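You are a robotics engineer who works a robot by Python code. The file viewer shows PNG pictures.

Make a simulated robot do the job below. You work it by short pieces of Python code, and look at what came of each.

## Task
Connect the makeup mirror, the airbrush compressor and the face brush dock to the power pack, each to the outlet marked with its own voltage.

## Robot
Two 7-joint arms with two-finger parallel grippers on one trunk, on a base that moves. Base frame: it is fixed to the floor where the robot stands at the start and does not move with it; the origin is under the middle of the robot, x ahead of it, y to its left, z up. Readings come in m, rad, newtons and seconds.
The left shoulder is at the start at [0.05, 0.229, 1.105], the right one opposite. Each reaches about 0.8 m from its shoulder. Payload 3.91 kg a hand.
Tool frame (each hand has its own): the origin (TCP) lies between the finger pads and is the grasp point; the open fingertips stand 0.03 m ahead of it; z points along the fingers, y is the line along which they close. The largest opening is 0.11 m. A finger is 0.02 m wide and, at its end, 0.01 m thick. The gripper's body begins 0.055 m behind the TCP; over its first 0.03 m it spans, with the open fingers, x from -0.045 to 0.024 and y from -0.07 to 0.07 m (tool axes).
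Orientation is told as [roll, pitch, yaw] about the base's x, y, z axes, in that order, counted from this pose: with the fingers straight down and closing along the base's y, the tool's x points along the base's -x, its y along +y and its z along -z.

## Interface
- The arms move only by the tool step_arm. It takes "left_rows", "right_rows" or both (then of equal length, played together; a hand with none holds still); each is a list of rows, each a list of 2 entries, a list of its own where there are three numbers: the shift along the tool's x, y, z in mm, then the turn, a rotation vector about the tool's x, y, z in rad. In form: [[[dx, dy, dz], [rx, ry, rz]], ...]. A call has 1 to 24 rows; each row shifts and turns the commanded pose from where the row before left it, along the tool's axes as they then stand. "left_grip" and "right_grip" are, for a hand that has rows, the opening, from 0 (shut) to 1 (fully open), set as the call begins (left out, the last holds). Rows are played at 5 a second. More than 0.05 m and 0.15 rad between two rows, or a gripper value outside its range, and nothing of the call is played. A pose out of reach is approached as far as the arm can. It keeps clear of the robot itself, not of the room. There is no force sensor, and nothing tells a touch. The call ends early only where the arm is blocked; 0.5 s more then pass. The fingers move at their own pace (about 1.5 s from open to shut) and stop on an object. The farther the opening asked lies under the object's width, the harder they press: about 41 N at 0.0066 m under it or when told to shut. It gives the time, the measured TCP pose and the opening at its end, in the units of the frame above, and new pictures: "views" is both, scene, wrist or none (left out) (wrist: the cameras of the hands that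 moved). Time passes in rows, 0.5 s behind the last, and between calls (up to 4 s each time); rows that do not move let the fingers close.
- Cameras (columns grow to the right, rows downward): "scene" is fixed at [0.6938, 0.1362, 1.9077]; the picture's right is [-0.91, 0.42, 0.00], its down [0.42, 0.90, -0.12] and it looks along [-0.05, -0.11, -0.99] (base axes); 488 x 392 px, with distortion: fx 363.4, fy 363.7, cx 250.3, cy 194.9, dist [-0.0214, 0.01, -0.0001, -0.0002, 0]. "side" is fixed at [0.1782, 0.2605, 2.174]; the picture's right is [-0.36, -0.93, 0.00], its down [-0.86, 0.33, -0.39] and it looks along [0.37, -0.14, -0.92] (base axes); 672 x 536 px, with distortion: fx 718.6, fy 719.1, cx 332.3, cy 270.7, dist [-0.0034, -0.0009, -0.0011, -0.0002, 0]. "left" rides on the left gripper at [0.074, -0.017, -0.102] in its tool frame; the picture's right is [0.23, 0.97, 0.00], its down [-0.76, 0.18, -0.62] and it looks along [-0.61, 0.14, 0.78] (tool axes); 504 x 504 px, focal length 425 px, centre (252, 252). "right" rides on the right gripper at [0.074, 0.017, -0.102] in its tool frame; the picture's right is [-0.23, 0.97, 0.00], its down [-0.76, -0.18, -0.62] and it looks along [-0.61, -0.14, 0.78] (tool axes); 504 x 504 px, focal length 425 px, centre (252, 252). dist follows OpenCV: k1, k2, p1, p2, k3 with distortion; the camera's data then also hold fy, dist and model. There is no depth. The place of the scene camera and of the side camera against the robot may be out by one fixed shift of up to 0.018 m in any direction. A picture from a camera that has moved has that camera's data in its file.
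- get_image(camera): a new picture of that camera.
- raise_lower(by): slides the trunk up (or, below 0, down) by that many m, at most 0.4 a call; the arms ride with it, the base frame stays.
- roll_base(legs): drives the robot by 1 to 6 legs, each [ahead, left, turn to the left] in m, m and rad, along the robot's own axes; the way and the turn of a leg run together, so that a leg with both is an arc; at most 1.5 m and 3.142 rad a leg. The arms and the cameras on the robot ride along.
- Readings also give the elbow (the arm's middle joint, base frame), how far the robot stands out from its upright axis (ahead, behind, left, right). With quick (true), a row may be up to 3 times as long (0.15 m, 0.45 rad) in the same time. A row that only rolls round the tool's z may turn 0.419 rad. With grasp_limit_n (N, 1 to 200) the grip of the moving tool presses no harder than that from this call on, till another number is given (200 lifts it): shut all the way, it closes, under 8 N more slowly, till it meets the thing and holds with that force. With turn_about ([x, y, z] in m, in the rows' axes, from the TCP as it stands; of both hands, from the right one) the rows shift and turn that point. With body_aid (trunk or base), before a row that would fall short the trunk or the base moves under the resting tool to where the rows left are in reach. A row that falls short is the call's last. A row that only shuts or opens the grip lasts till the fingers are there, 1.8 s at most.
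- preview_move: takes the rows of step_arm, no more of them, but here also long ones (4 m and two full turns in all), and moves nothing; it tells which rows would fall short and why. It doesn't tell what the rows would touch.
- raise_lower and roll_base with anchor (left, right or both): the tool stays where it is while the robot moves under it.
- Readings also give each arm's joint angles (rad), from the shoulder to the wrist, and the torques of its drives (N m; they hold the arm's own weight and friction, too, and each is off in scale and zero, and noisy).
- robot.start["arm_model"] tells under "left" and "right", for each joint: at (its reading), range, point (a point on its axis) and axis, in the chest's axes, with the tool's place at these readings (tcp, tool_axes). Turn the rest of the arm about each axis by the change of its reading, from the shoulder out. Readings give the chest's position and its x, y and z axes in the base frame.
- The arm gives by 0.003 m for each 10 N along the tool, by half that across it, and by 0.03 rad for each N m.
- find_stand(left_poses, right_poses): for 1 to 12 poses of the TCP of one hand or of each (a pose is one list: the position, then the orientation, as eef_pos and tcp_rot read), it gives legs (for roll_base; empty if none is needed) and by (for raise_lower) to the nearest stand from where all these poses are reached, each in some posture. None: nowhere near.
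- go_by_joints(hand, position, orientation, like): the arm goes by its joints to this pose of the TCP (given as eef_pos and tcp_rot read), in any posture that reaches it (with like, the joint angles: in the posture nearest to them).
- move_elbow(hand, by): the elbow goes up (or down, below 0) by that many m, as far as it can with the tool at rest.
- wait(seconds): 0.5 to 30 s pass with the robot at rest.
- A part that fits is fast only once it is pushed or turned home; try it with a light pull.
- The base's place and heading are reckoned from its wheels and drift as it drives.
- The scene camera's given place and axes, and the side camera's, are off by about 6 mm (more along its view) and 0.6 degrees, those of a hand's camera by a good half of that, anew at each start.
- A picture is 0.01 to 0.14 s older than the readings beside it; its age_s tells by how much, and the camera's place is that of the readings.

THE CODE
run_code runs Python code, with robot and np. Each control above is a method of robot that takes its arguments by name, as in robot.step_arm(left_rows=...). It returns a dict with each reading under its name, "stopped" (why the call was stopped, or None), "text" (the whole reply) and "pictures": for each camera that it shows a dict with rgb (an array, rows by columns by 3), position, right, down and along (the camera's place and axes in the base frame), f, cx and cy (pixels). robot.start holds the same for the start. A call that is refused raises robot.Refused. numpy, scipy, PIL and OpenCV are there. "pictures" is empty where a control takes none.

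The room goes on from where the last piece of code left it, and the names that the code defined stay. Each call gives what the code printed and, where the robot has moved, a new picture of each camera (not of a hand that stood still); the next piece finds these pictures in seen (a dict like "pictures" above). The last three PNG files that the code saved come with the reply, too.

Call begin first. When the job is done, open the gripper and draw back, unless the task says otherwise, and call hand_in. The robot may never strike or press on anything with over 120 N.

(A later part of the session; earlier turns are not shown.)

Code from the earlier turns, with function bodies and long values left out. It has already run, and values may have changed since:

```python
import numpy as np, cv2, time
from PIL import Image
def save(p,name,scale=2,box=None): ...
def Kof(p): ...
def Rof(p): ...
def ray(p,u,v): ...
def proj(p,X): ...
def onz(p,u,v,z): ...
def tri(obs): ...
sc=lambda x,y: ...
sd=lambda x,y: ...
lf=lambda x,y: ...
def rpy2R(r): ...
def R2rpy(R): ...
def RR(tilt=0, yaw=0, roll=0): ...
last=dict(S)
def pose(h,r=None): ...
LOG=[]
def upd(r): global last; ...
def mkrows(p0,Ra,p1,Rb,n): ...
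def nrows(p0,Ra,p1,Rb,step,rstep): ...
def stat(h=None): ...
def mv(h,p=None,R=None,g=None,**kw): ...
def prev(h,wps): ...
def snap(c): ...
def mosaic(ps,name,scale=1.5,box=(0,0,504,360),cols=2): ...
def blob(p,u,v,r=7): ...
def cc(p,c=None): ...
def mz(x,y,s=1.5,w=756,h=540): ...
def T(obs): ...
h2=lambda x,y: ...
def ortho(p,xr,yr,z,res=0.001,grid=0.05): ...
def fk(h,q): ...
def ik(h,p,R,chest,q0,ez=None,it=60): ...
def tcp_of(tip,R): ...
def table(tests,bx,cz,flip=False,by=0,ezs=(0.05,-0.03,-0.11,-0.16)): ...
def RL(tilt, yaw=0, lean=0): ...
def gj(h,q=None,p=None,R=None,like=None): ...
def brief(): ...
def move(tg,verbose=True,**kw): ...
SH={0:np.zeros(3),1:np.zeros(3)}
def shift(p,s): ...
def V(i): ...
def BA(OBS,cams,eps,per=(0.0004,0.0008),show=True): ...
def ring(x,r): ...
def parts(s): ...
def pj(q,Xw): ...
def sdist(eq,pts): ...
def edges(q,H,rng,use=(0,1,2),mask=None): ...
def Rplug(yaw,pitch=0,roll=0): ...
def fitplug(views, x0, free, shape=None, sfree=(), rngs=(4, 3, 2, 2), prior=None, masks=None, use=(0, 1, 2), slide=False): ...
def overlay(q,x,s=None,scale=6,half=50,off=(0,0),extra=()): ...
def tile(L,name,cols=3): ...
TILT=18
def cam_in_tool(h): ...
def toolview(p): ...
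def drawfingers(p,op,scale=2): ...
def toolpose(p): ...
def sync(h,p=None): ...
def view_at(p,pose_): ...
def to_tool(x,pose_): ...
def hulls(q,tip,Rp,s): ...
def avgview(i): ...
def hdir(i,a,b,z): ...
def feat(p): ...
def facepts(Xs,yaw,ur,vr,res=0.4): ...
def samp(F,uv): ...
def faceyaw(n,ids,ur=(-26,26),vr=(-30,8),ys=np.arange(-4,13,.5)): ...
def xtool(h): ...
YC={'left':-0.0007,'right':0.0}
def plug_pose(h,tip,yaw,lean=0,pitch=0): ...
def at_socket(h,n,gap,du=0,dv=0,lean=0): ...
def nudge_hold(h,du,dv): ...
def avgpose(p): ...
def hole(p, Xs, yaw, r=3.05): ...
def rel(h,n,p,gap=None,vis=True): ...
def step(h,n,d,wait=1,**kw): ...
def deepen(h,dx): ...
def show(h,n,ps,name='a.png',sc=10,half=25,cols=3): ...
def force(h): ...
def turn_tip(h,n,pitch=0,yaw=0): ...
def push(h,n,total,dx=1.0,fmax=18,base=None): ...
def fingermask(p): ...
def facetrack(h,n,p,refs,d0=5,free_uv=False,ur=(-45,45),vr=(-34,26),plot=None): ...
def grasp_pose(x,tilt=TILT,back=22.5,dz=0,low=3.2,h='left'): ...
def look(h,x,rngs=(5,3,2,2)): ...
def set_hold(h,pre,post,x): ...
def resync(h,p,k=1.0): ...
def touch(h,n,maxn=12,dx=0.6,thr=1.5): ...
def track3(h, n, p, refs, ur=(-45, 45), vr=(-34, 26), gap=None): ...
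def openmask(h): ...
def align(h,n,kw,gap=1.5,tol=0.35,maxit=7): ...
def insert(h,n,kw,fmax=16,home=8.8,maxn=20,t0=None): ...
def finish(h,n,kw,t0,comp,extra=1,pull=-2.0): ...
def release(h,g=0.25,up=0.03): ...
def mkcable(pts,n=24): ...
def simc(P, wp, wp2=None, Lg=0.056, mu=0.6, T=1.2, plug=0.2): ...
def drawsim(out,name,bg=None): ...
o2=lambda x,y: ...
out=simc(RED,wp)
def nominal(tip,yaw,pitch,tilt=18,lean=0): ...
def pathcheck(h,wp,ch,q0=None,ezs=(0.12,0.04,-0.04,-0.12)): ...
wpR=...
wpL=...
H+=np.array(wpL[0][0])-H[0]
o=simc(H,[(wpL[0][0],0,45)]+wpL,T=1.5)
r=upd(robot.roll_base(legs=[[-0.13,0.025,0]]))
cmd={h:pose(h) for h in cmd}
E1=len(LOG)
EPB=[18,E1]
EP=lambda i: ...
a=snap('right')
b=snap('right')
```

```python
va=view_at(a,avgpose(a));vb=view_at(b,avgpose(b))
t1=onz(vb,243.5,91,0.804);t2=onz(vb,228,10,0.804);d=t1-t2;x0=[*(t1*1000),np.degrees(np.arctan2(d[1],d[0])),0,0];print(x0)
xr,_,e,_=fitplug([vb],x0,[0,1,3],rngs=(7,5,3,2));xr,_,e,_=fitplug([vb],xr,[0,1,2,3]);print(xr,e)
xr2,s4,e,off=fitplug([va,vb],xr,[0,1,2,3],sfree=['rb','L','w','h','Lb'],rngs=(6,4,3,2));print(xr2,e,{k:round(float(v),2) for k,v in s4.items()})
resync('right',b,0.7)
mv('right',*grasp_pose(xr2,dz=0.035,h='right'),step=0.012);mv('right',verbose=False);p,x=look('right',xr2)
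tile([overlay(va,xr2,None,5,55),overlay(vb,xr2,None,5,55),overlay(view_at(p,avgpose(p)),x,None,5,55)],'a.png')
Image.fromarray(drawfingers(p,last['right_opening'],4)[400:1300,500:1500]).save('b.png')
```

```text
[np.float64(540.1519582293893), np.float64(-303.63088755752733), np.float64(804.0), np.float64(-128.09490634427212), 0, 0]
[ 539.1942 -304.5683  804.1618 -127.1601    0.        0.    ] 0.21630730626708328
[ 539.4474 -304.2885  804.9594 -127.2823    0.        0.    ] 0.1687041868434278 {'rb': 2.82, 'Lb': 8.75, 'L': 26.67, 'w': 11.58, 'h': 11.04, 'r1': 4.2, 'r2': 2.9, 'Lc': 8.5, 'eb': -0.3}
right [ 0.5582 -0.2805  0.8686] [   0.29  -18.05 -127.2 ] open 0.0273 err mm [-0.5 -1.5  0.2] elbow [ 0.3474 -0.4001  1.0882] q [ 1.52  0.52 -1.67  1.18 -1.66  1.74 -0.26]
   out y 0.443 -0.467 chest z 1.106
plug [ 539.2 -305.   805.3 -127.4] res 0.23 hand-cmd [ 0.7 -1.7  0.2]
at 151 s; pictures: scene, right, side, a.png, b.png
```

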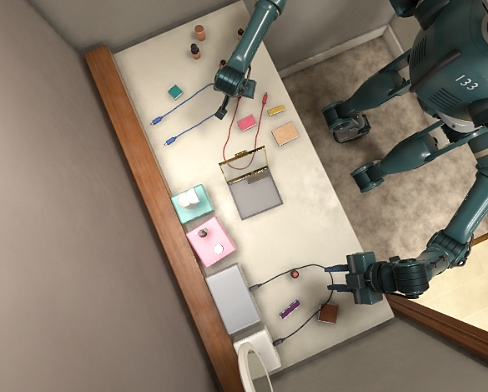

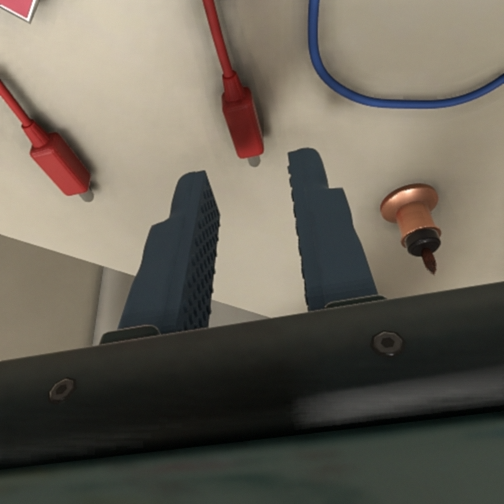

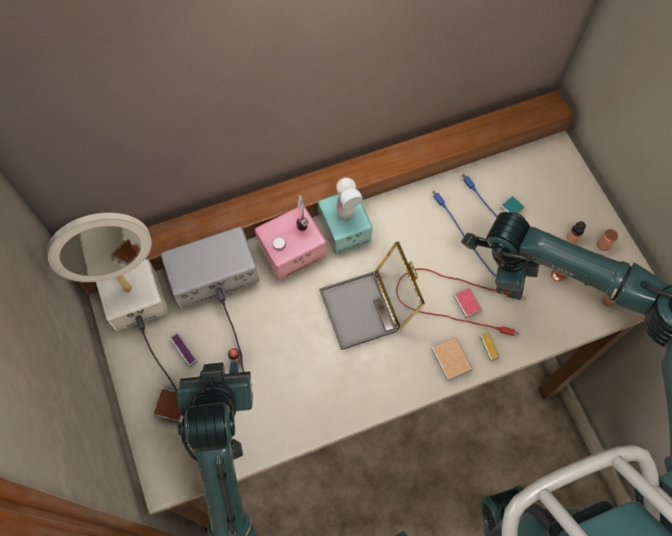

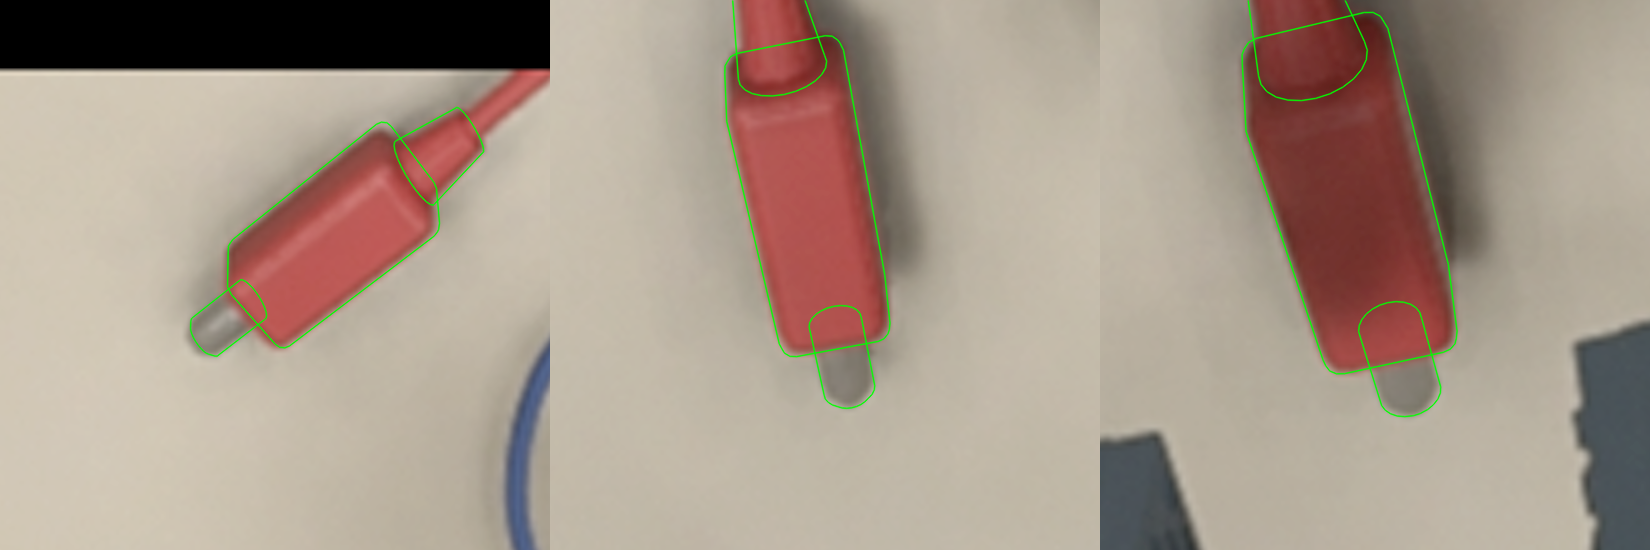

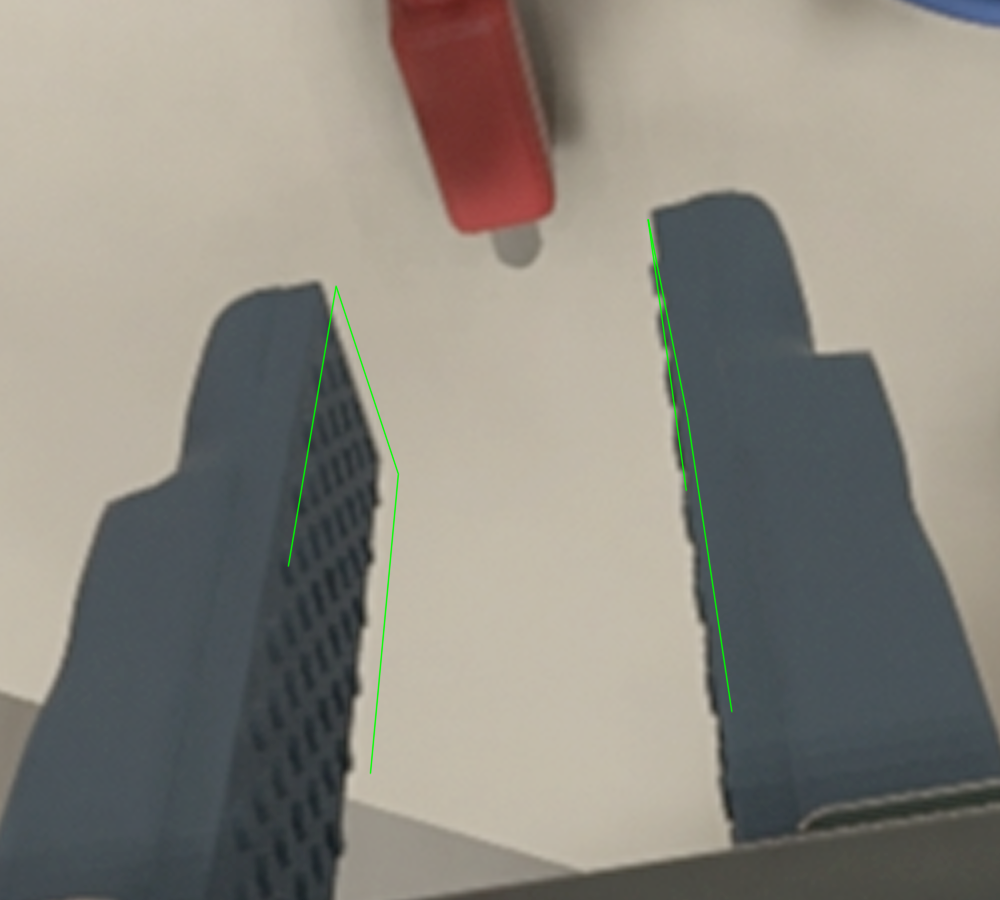

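```python
YC['right']=-0.0007
def do_grasp(h,p,x,tilt=TILT,back=22.5):
    resync(h,p,0.7)
    mv(h,*grasp_pose(x,tilt,back,dz=0.009,h=h),step=0.01,verbose=False);mv(h,verbose=False);p,x=look(h,x)
    resync(h,p,0.5)
    mv(h,*grasp_pose(x,tilt,back,h=h),step=0.004,verbose=False);mv(h,verbose=False);pre,x=look(h,x)
    c=(lambda a:(a[0]-a[1][:,0]*0.0225)*1000)(to_tool(x,avgpose(pre)));print('grip centre',c)
    if abs(c[1])>3 or abs(c[2]-30)>3 or abs(c[0])>4: print('not closing');return pre,None,x
    mv(h,g=0,grasp_limit_n=60,verbose=False);mv(h);post=snap(h);set_hold(h,pre,post,x)
    return pre,post,x
pre,post,x=do_grasp('right',p,x)
if post:
    mv('right',cmd['right'][0]+[0.004,0.005,0.02],step=0.007,verbose=False)
    mv('right',*plug_pose('right',[0.555,-0.288,0.85],-126),step=0.01);p=snap('right')
    tile([overlay(view_at(pre,avgpose(pre)),x,None,6,50)]+[overlay(toolview(k),xtool('right'),None,6,50) for k in(post,p)],'a.png')
```

```text
plug [ 540.2 -305.2  804.4 -127.6] res 0.28 hand-cmd [ 1.7  0.3 -0. ]
plug [ 540.3 -305.   805.3 -127.4] res 0.33 hand-cmd [0.2 0.4 0.3]
grip centre [-0.4255 -0.6689 29.4327]
right [ 0.5599 -0.2801  0.8323] [  -0.23  -18.05 -127.54] open 0.0106 err mm [-0.3  0.4 -0.5] elbow [ 0.3463 -0.3933  1.0722] q [ 1.46  0.5  -1.68  1.13 -1.67  1.68 -0.27]
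   out y 0.443 -0.461 chest z 1.106
grip centre in tool [-0.4 -0.7 29.4]
tip in tool [-21.8163  -0.7     36.4102]
right [ 0.5737 -0.262   0.8772] [  -0.23  -18.11 -126.05] open 0.0106 err mm [-0.7  0.5 -0.6] elbow [ 0.3552 -0.375   1.093 ] q [ 1.53  0.43 -1.66  1.07 -1.65  1.76 -0.31]
   out y 0.443 -0.443 chest z 1.106
at 156 s; pictures: scene, right, side, a.png
```

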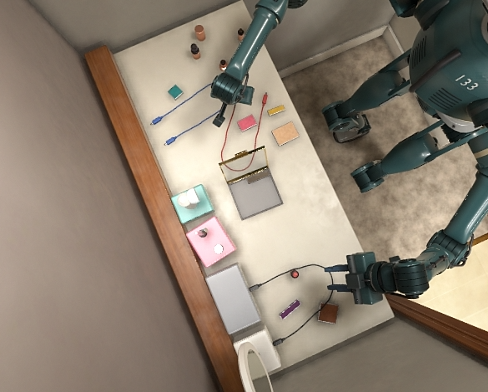

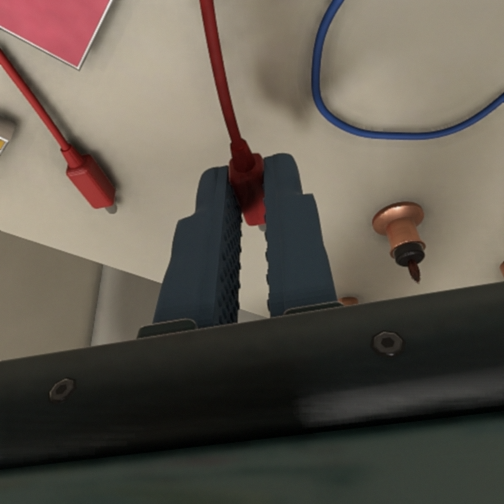

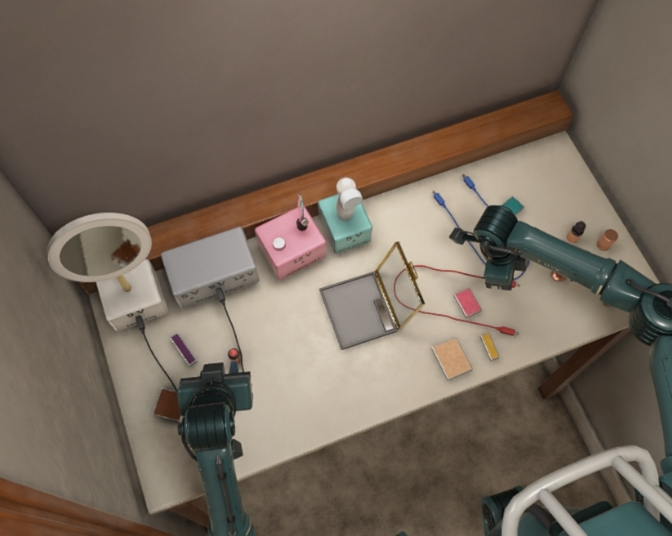

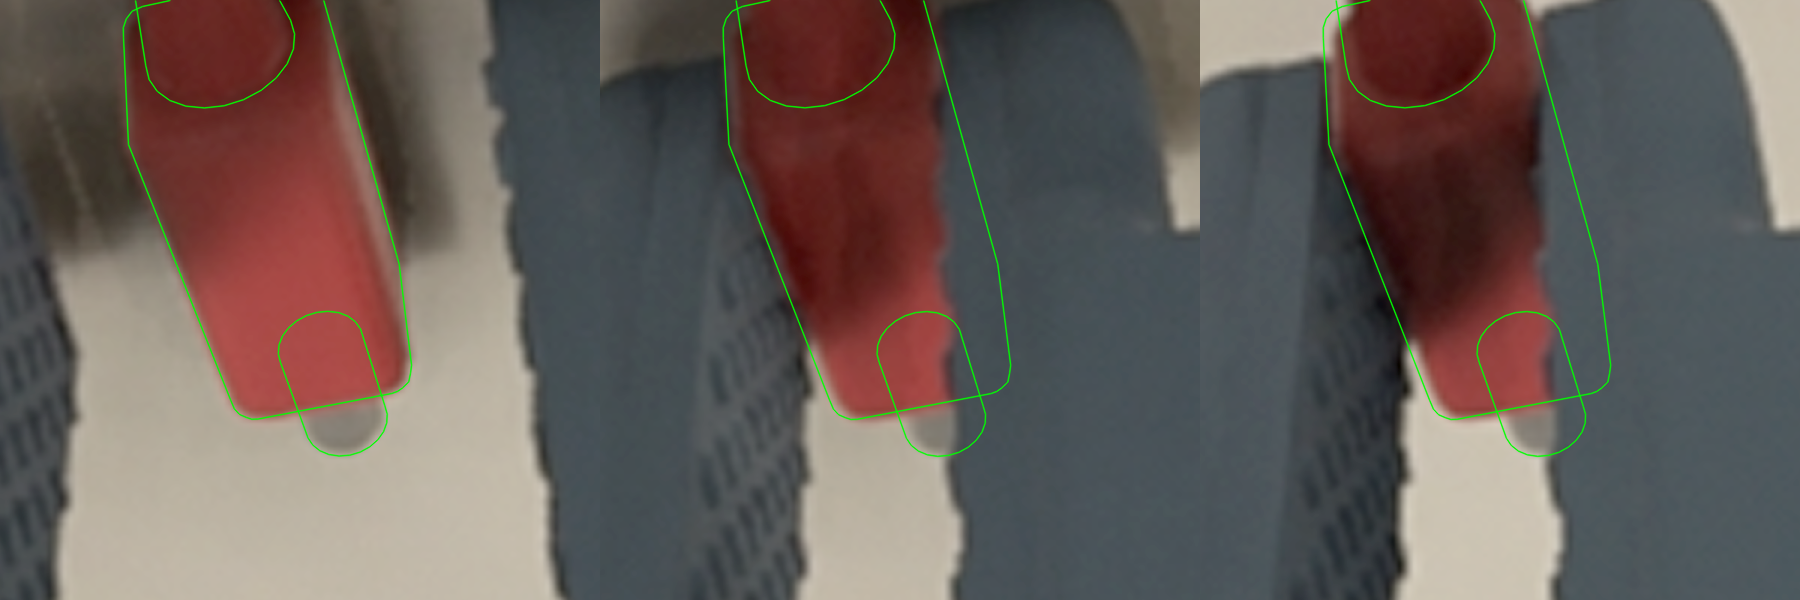

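```python
def both(box1=(190,50,330,220),box2=(370,200,570,390),H=520):
    a=snap('scene');b=snap('side');L=[]
    for p,bx in((a,box1),(b,box2)):
        im=p['rgb'][bx[1]:bx[3],bx[0]:bx[2]];s=H/im.shape[0];L.append(cv2.resize(im,(int(im.shape[1]*s),H),interpolation=cv2.INTER_CUBIC))
    return np.hstack(L)
def follow(h,wps,step=0.012,rstep=0.07,shots=True,**kw):
    L=[]
    for tip,yaw,pitch in wps:
        mv(h,*plug_pose(h,tip,yaw,0,pitch),step=step,rstep=rstep)
        if shots:L.append(both(**kw))
    return L
L=follow('right',[([0.565,-0.295,0.92],-112,10),([0.60,-0.28,1.0],-85,20)])
tile(L,'a.png',1)
```

```text
right [ 0.5783 -0.2616  0.9418] [  -0.23  -28.02 -112.01] open 0.0106 err mm [-1.  -0.1 -0.1] elbow [ 0.3651 -0.3453  1.1412] q [ 1.68  0.34 -1.8   1.03 -1.63  1.88 -0.54]
   out y 0.442 -0.421 chest z 1.111
right [ 0.5972 -0.2406  1.0152] [ -0.11 -38.16 -84.8 ] open 0.0106 err mm [-0.  -0.1 -0. ] elbow [ 0.3596 -0.3174  1.1973] q [ 1.9   0.24 -1.98  1.1  -1.65  1.86 -0.93]
   out y 0.442 -0.394 chest z 1.105
at 160 s; pictures: scene, right, side, a.png
```

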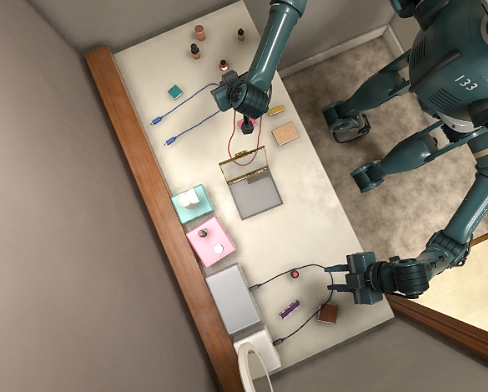

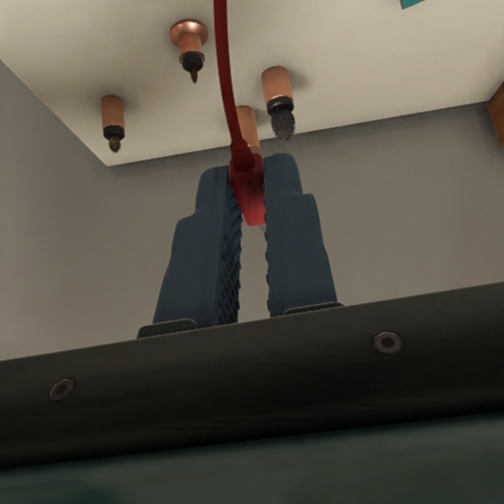

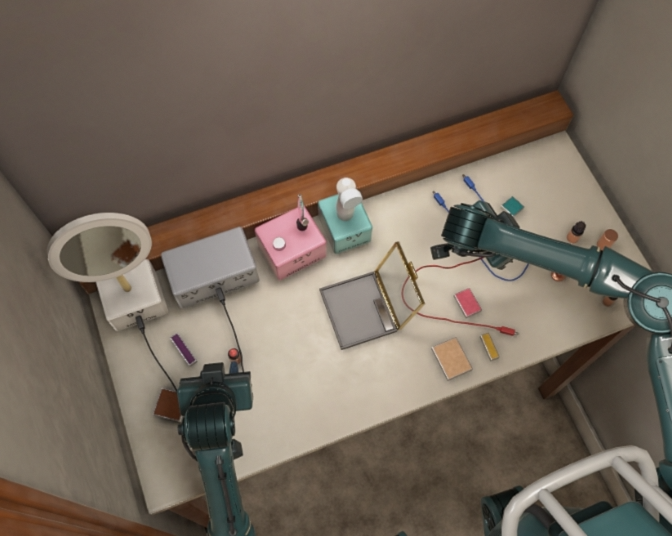

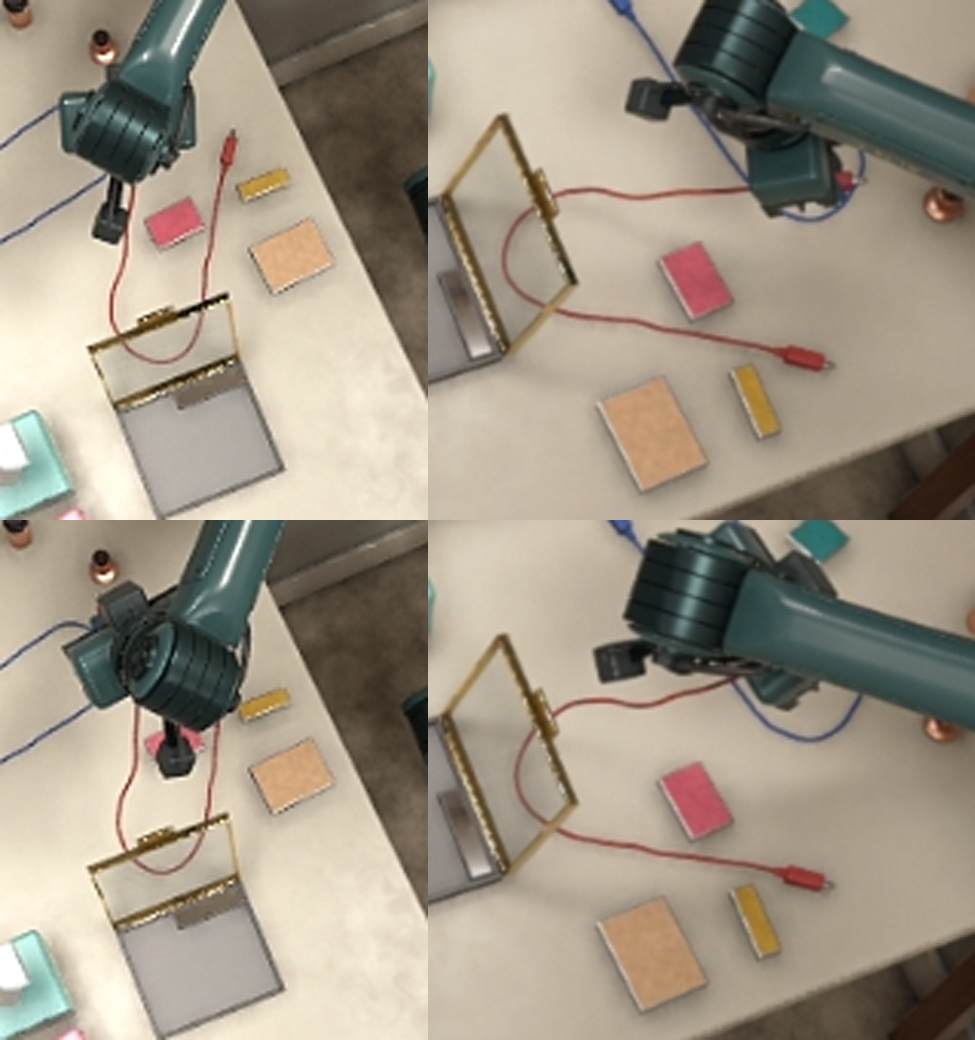

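```python
L=follow('right',[([0.64,-0.245,1.07],-50,30),([0.645,-0.22,1.14],-20,35),([0.615,-0.21,1.20],0,40)])
tile(L,'a.png',1)
```

```text
right [ 0.6137 -0.211   1.0784] [  0.23 -48.24 -50.25] open 0.0106 err mm [-0.1  1.6  0.3] elbow [ 0.3355 -0.3364  1.2426] q [ 2.07  0.3  -2.    1.4  -1.86  1.66 -1.28]
   out y 0.442 -0.411 chest z 1.105
right [ 0.6036 -0.2046  1.1451] [  0.17 -53.23 -20.34] open 0.0106 err mm [-2.   0.3  0.7] elbow [ 0.2962 -0.4046  1.2667] q [ 2.21  0.52 -1.92  1.68 -1.96  1.4  -1.63]
   out y 0.442 -0.474 chest z 1.105
right [ 0.5717 -0.2081  1.2018] [  0.52 -58.21  -0.57] open 0.0106 err mm [-0.9  1.2  1.1] elbow [ 0.2521 -0.4581  1.2628] q [ 2.31  0.74 -1.85  1.86 -1.92  1.19 -1.93]
   out y 0.442 -0.529 chest z 1.105
at 167 s; pictures: scene, right, side, a.png
```

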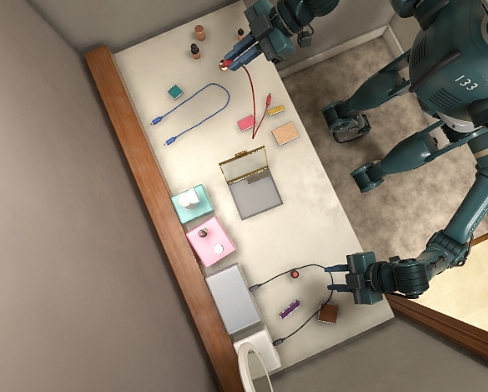

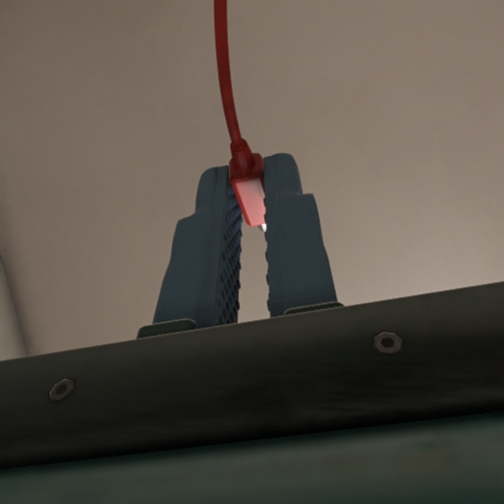

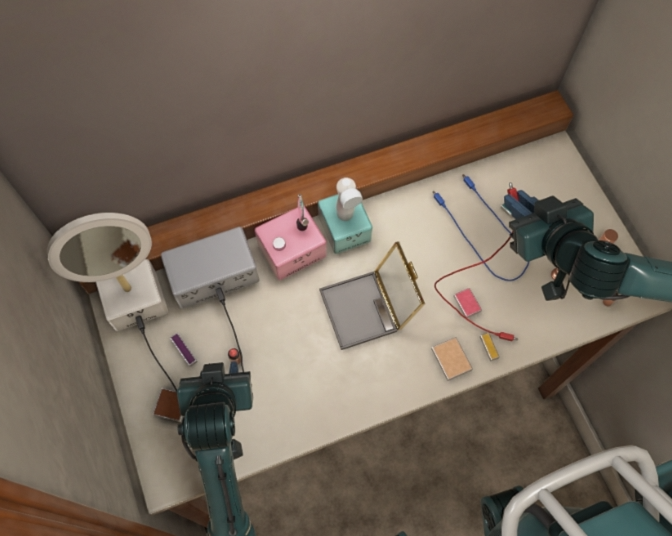

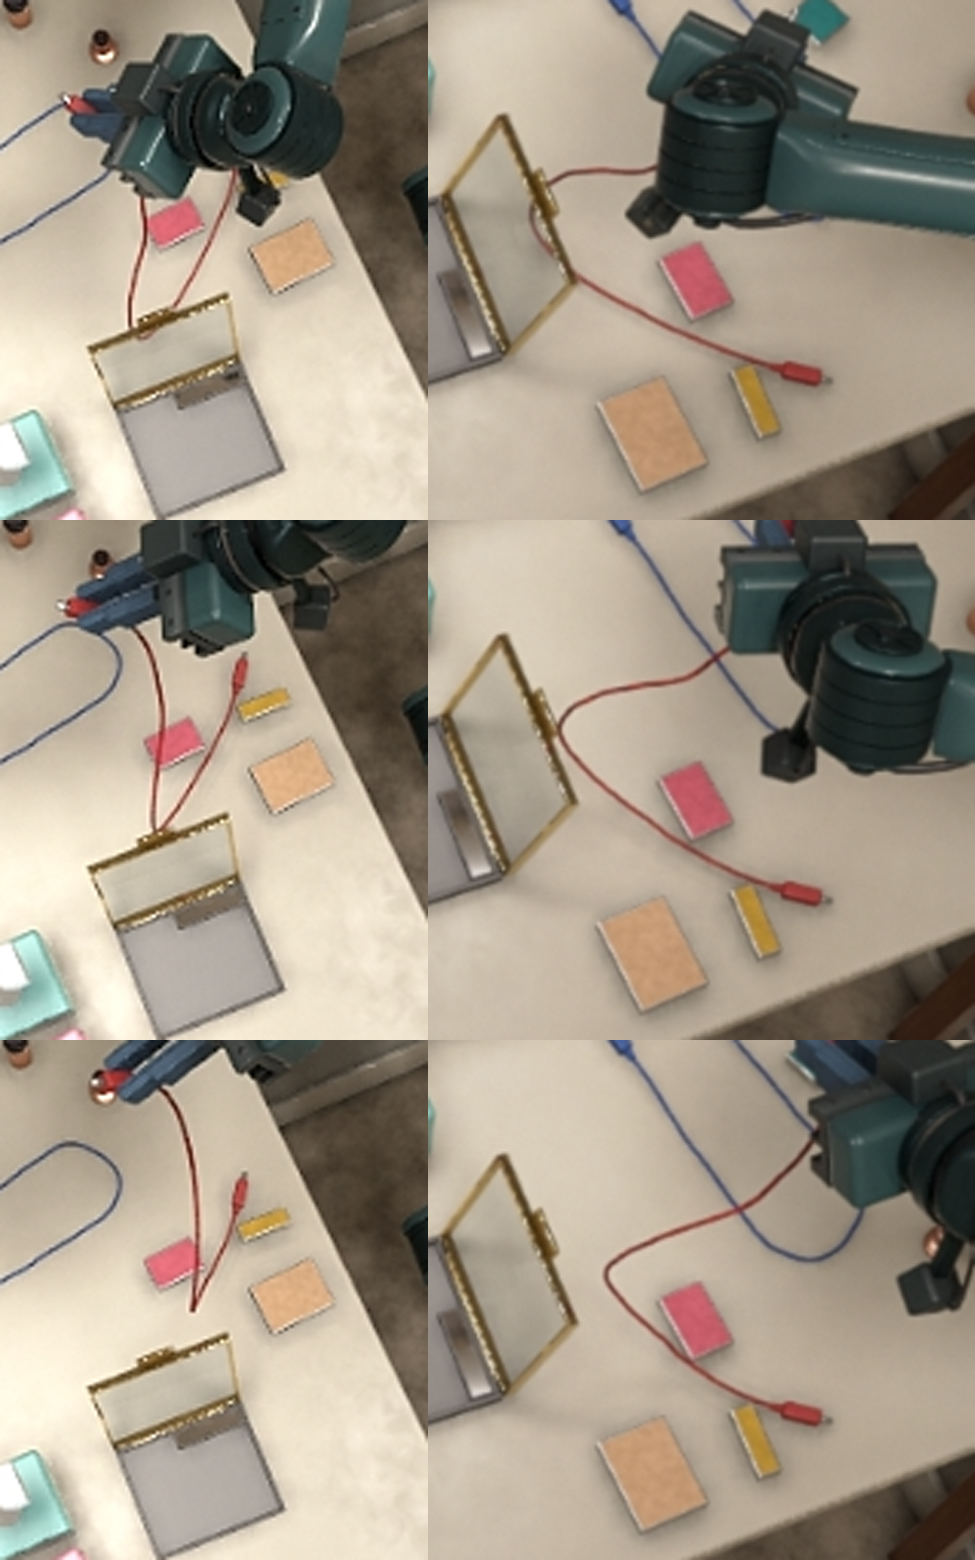

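```python
L=follow('right',[([0.585,-0.21,1.24],0,40),([0.565,-0.215,1.28],0,40),([0.555,-0.215,1.31],0,40)],step=0.008,box1=(190,20,330,190),box2=(380,200,600,390))
tile(L,'a.png',1)
```

```text
right [ 0.5424 -0.2087  1.2419] [  0.52 -58.21  -0.63] open 0.0106 err mm [-0.2  0.6  1.2] elbow [ 0.2337 -0.4643  1.2766] q [ 2.4   0.76 -1.79  1.87 -1.82  1.28 -1.98]
   out y 0.442 -0.531 chest z 1.105
right [ 0.5211 -0.2142  1.2817] [  0.52 -58.21  -0.57] open 0.0106 err mm [-1.5  0.1  1. ] elbow [ 0.2186 -0.4642  1.2832] q [ 2.46  0.76 -1.74  1.83 -1.73  1.35 -2.05]
   out y 0.442 -0.531 chest z 1.105
right [ 0.5102 -0.2141  1.3114] [  0.52 -58.21  -0.63] open 0.0106 err mm [-2.4  0.2  0.7] elbow [ 0.2094 -0.4575  1.3003] q [ 2.52  0.74 -1.72  1.77 -1.66  1.39 -2.1 ]
   out y 0.442 -0.525 chest z 1.105
at 173 s; pictures: scene, right, side, a.png
```

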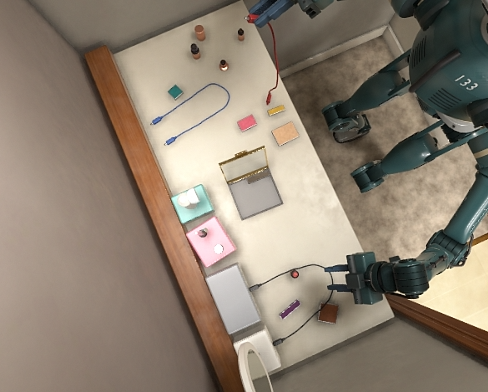

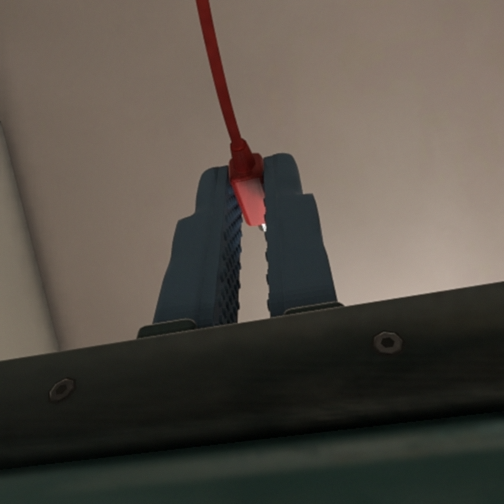

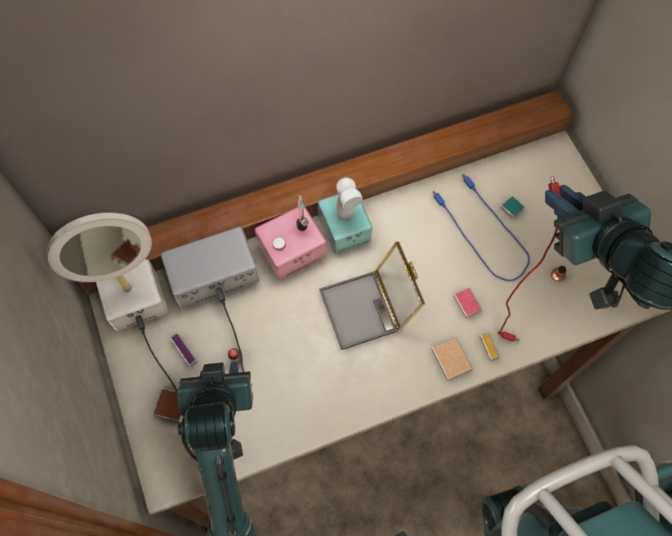

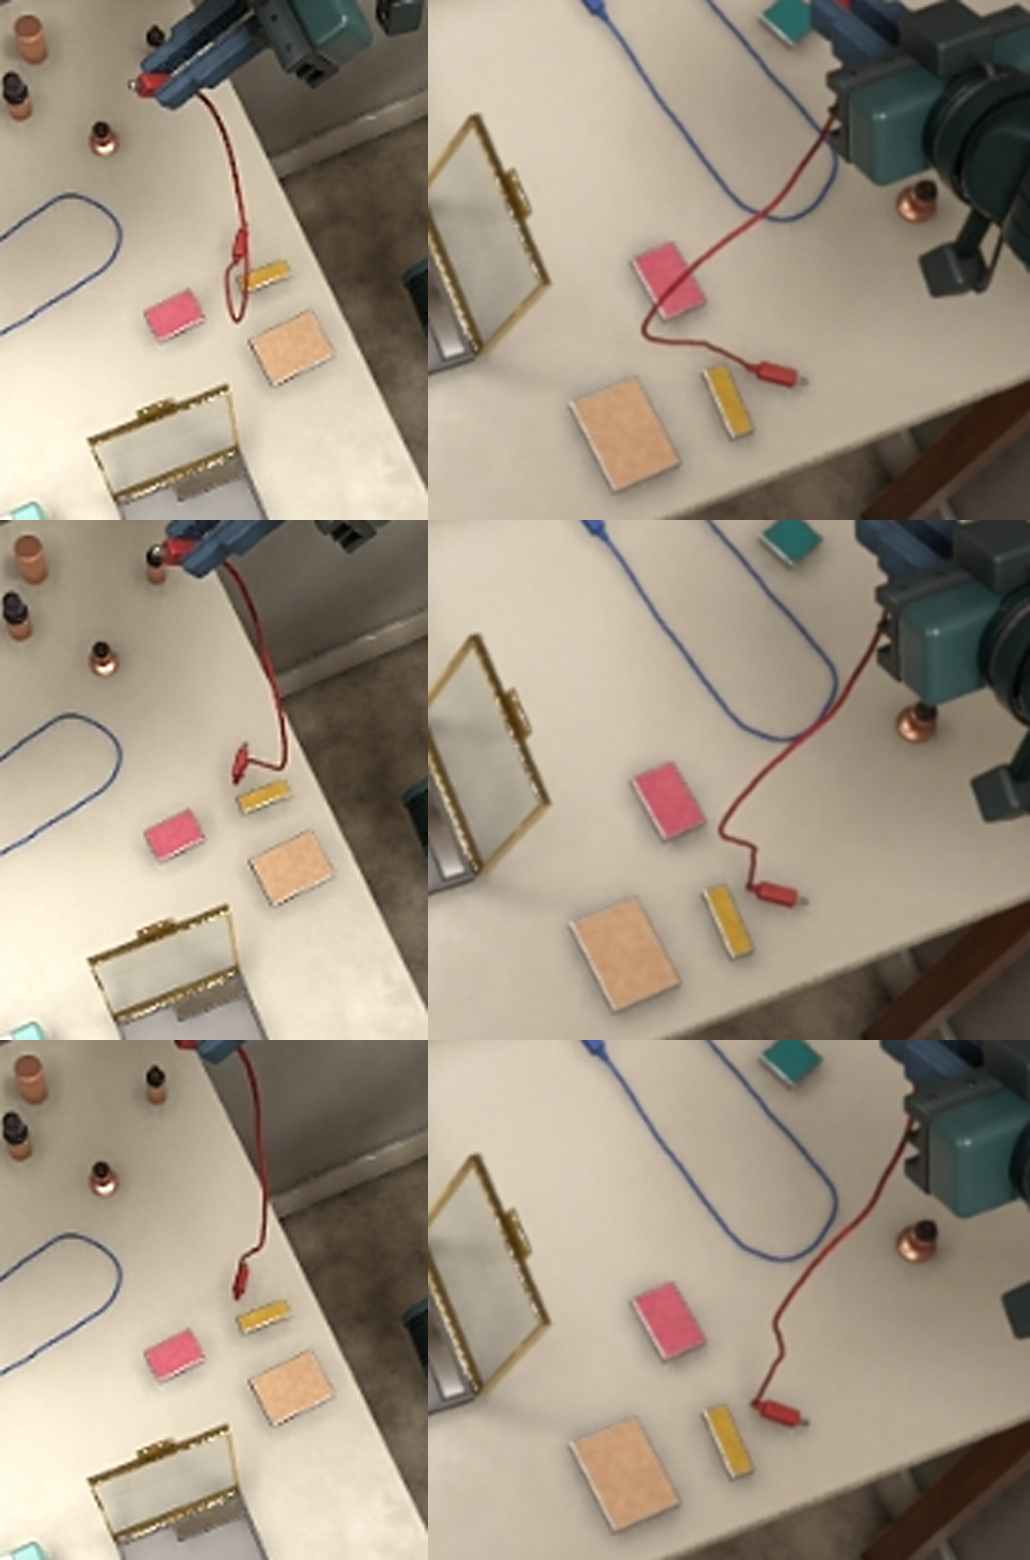

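```python
L=follow('right',[([0.545,-0.235,1.34],0,40),([0.54,-0.25,1.365],0,40),([0.54,-0.25,1.43],0,40)],step=0.006,box1=(190,0,330,170),box2=(420,200,640,390))
tile(L,'a.png',1)
```

```text
right [ 0.5009 -0.233   1.3419] [  0.63 -58.21  -0.63] open 0.0106 err mm [-1.7  1.3  1.2] elbow [ 0.2028 -0.4631  1.3024] q [ 2.55  0.76 -1.69  1.7  -1.61  1.43 -2.19]
   out y 0.442 -0.530 chest z 1.105
right [ 0.4968 -0.2488  1.3685] [  0.52 -58.21  -0.63] open 0.0106 err mm [-0.8  0.5  2.8] elbow [ 0.1969 -0.4658  1.3063] q [ 2.57  0.76 -1.66  1.62 -1.58  1.47 -2.28]
   out y 0.442 -0.530 chest z 1.105
right [ 0.4967 -0.2479  1.4315] [  0.52 -58.21  -0.57] open 0.0106 err mm [-0.9  1.4  0.8] elbow [ 0.1971 -0.43    1.3346] q [ 2.63  0.63 -1.65  1.34 -1.52  1.53 -2.43]
   out y 0.442 -0.496 chest z 1.104
at 180 s; pictures: scene, right, side, a.png
```

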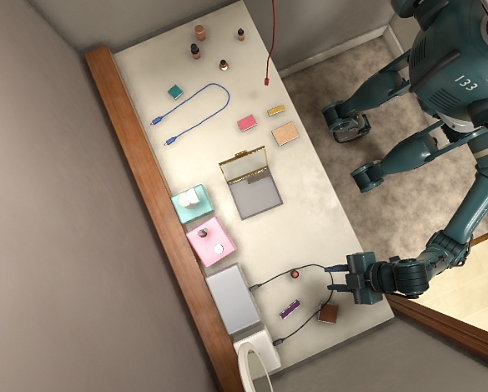

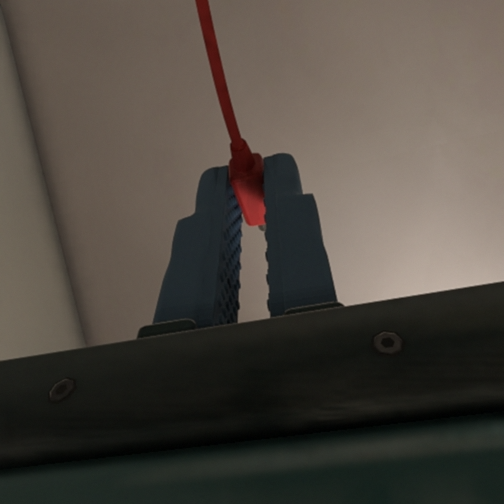

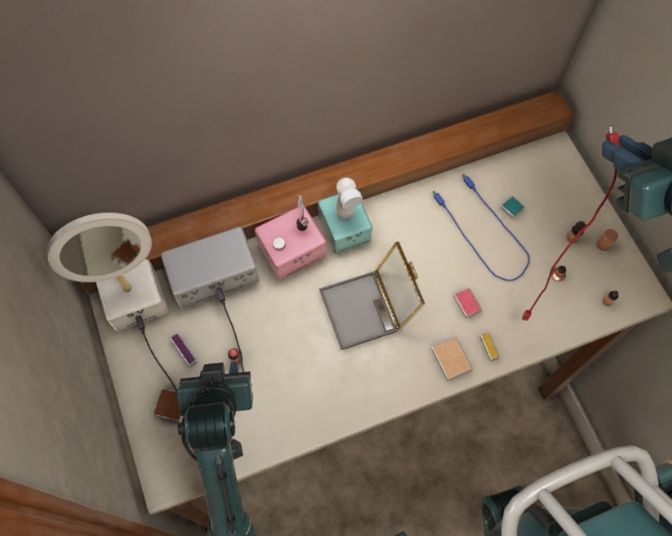

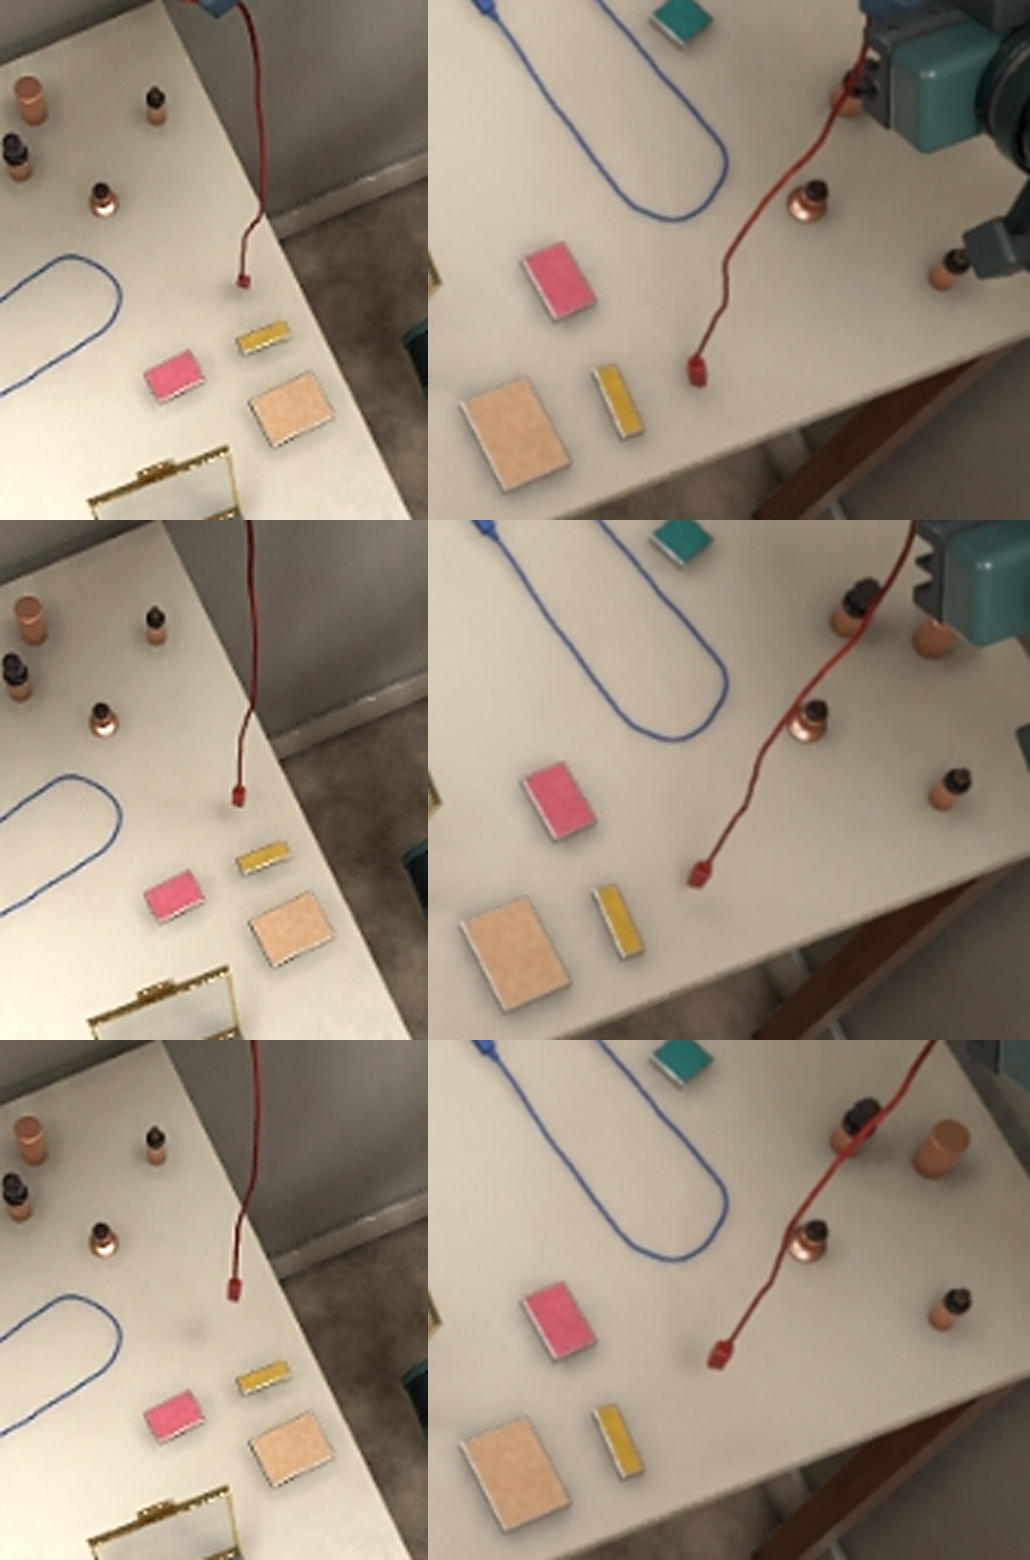

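```python
def rise(by,**kw):
    r=upd(robot.raise_lower(by=by,**kw));print(r['stopped'],r['chest position'],r['trunk travel left (down, up)']);cmd.update({h:pose(h) for h in cmd})
def roll(leg,**kw):
    r=upd(robot.roll_base(legs=[leg],**kw));print(r['stopped'],r['robot x, y, heading']);cmd.update({h:pose(h) for h in cmd});stat();brief()
    EPB.append(len(LOG));SH[len(EPB)]=np.zeros(3)
rise(0.10)
roll([0.145,0.015,0])
L=follow('right',[([0.69,-0.05,1.51],5,40),([0.71,0.08,1.48],10,40)],step=0.012,box1=(120,20,380,300),box2=(200,60,560,400))
tile(L,'a.png',1)
```

```text
None [0.0193, -0.035, 1.2048] [-0.425, 0.078]
None [0.1617, -0.0188, -0.003]
left [0.6949 0.328  1.1   ] [  0.11 -38.22 -15.41] open 0.0329 err mm [0. 0. 0.] elbow [0.3855 0.3944 1.0248] q [ 0.68  0.64  0.01  1.84  0.83 -1.8  -0.02]
right [ 0.6404 -0.2343  1.5306] [  0.57 -58.21  -0.57] open 0.0106 err mm [0. 0. 0.] elbow [ 0.341  -0.4138  1.4358] q [ 2.63  0.63 -1.65  1.34 -1.52  1.53 -2.42]
  out L y 0.460 R y -0.479
right [ 0.6469 -0.0526  1.5113] [  0.   -57.93   4.76] open 0.0106 err mm [-0.8  0.4  0.6] elbow [ 0.3745 -0.306   1.4634] q [ 2.58  0.24 -1.62  1.22 -1.51  1.46 -2.21]
   out y 0.460 -0.366 chest z 1.204
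right [0.6684 0.0716 1.4813] [  0.23 -58.1    9.63] open 0.0106 err mm [ 0.3 -1.7  0.6] elbow [ 0.3955 -0.201   1.4486] q [ 2.5  -0.09 -1.61  0.94 -1.54  1.37 -2.21]
   out y 0.460 -0.314 chest z 1.204
at 194 s; pictures: scene, right, left, side, a.png
```

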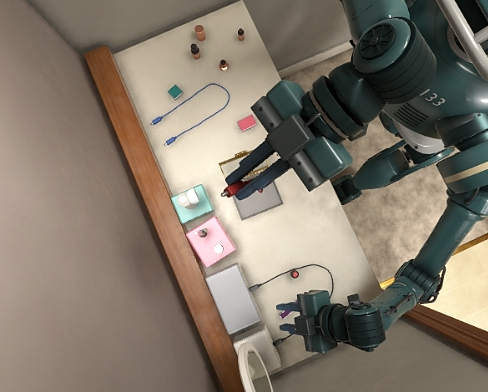

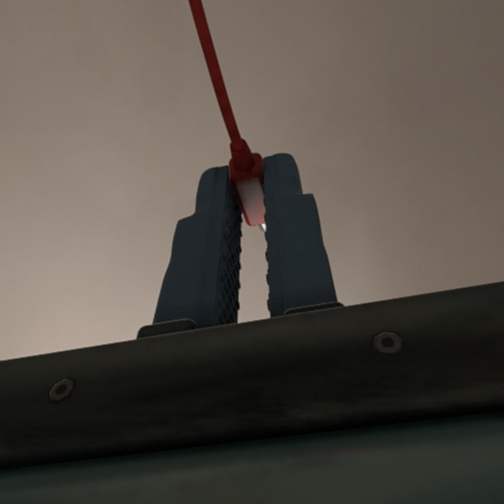

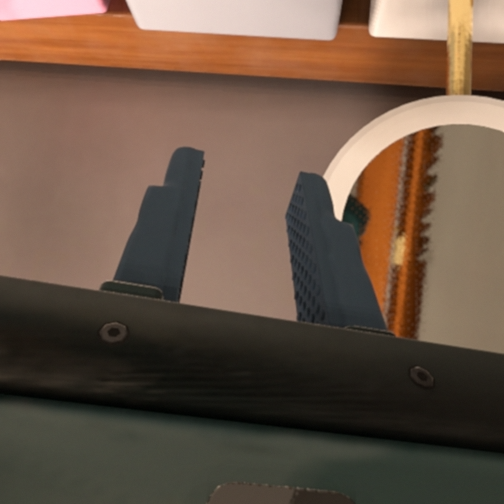

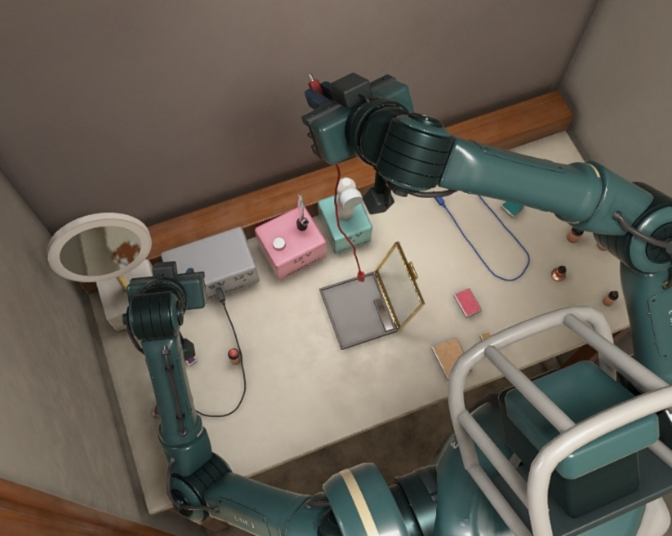

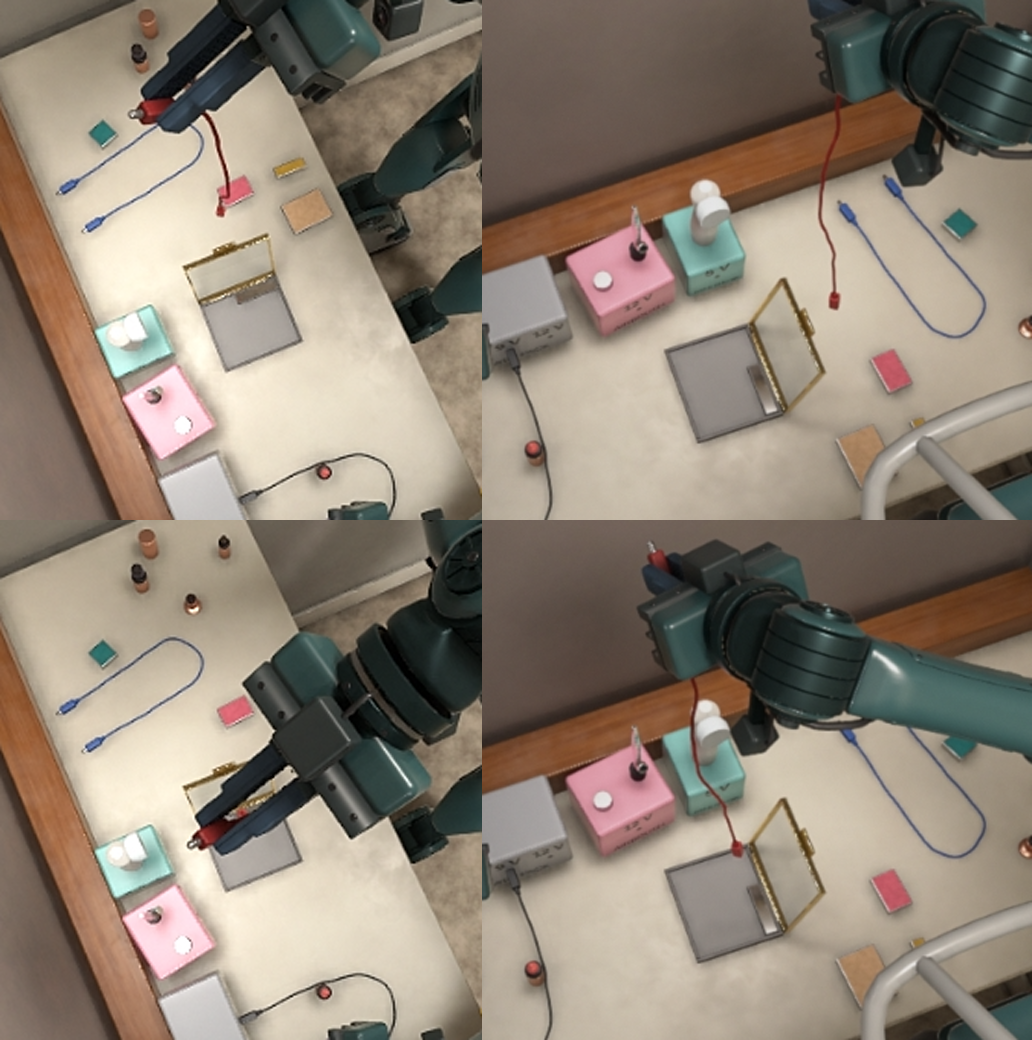

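```python
follow('right',[([0.75,0.135,1.44],12,40)],step=0.008,shots=False)
upd(robot.wait(seconds=4));L=[]
for i in range(4):
    upd(robot.wait(seconds=0.5));p=snap('side');L.append(cv2.resize(p['rgb'][150:360,220:420],None,fx=2.2,fy=2.2,interpolation=cv2.INTER_CUBIC))
    im=p['rgb'].astype(int);m=((im[...,0]-im[...,1]>70)&(im[...,1]<70));m[:240]=0;m[330:]=0;m[:,:270]=0;m[:,400:]=0
    m=cv2.erode(m.astype('u1'),np.ones((3,3)));v,u=np.nonzero(m)
    if len(u):print(u.mean(),v.mean(),onz(cc(p),u.mean(),v.mean(),0.915))
tile(L,'a.png',4)
```

```text
right [0.7074 0.1263 1.4416] [  0.23 -57.98  11.86] open 0.0106 err mm [-0.9 -0.6  0.9] elbow [ 0.4153 -0.1447  1.416 ] q [ 2.38 -0.28 -1.64  0.7  -1.58  1.27 -2.28]
   out y 0.460 -0.314 chest z 1.204
303.5 280.0 [0.6963 0.1153 0.915 ]
303.6 279.8 [0.6966 0.115  0.915 ]
303.6 279.8 [0.6966 0.115  0.915 ]
303.6 279.8 [0.6966 0.115  0.915 ]
at 207 s; pictures: scene, right, side, a.png
```

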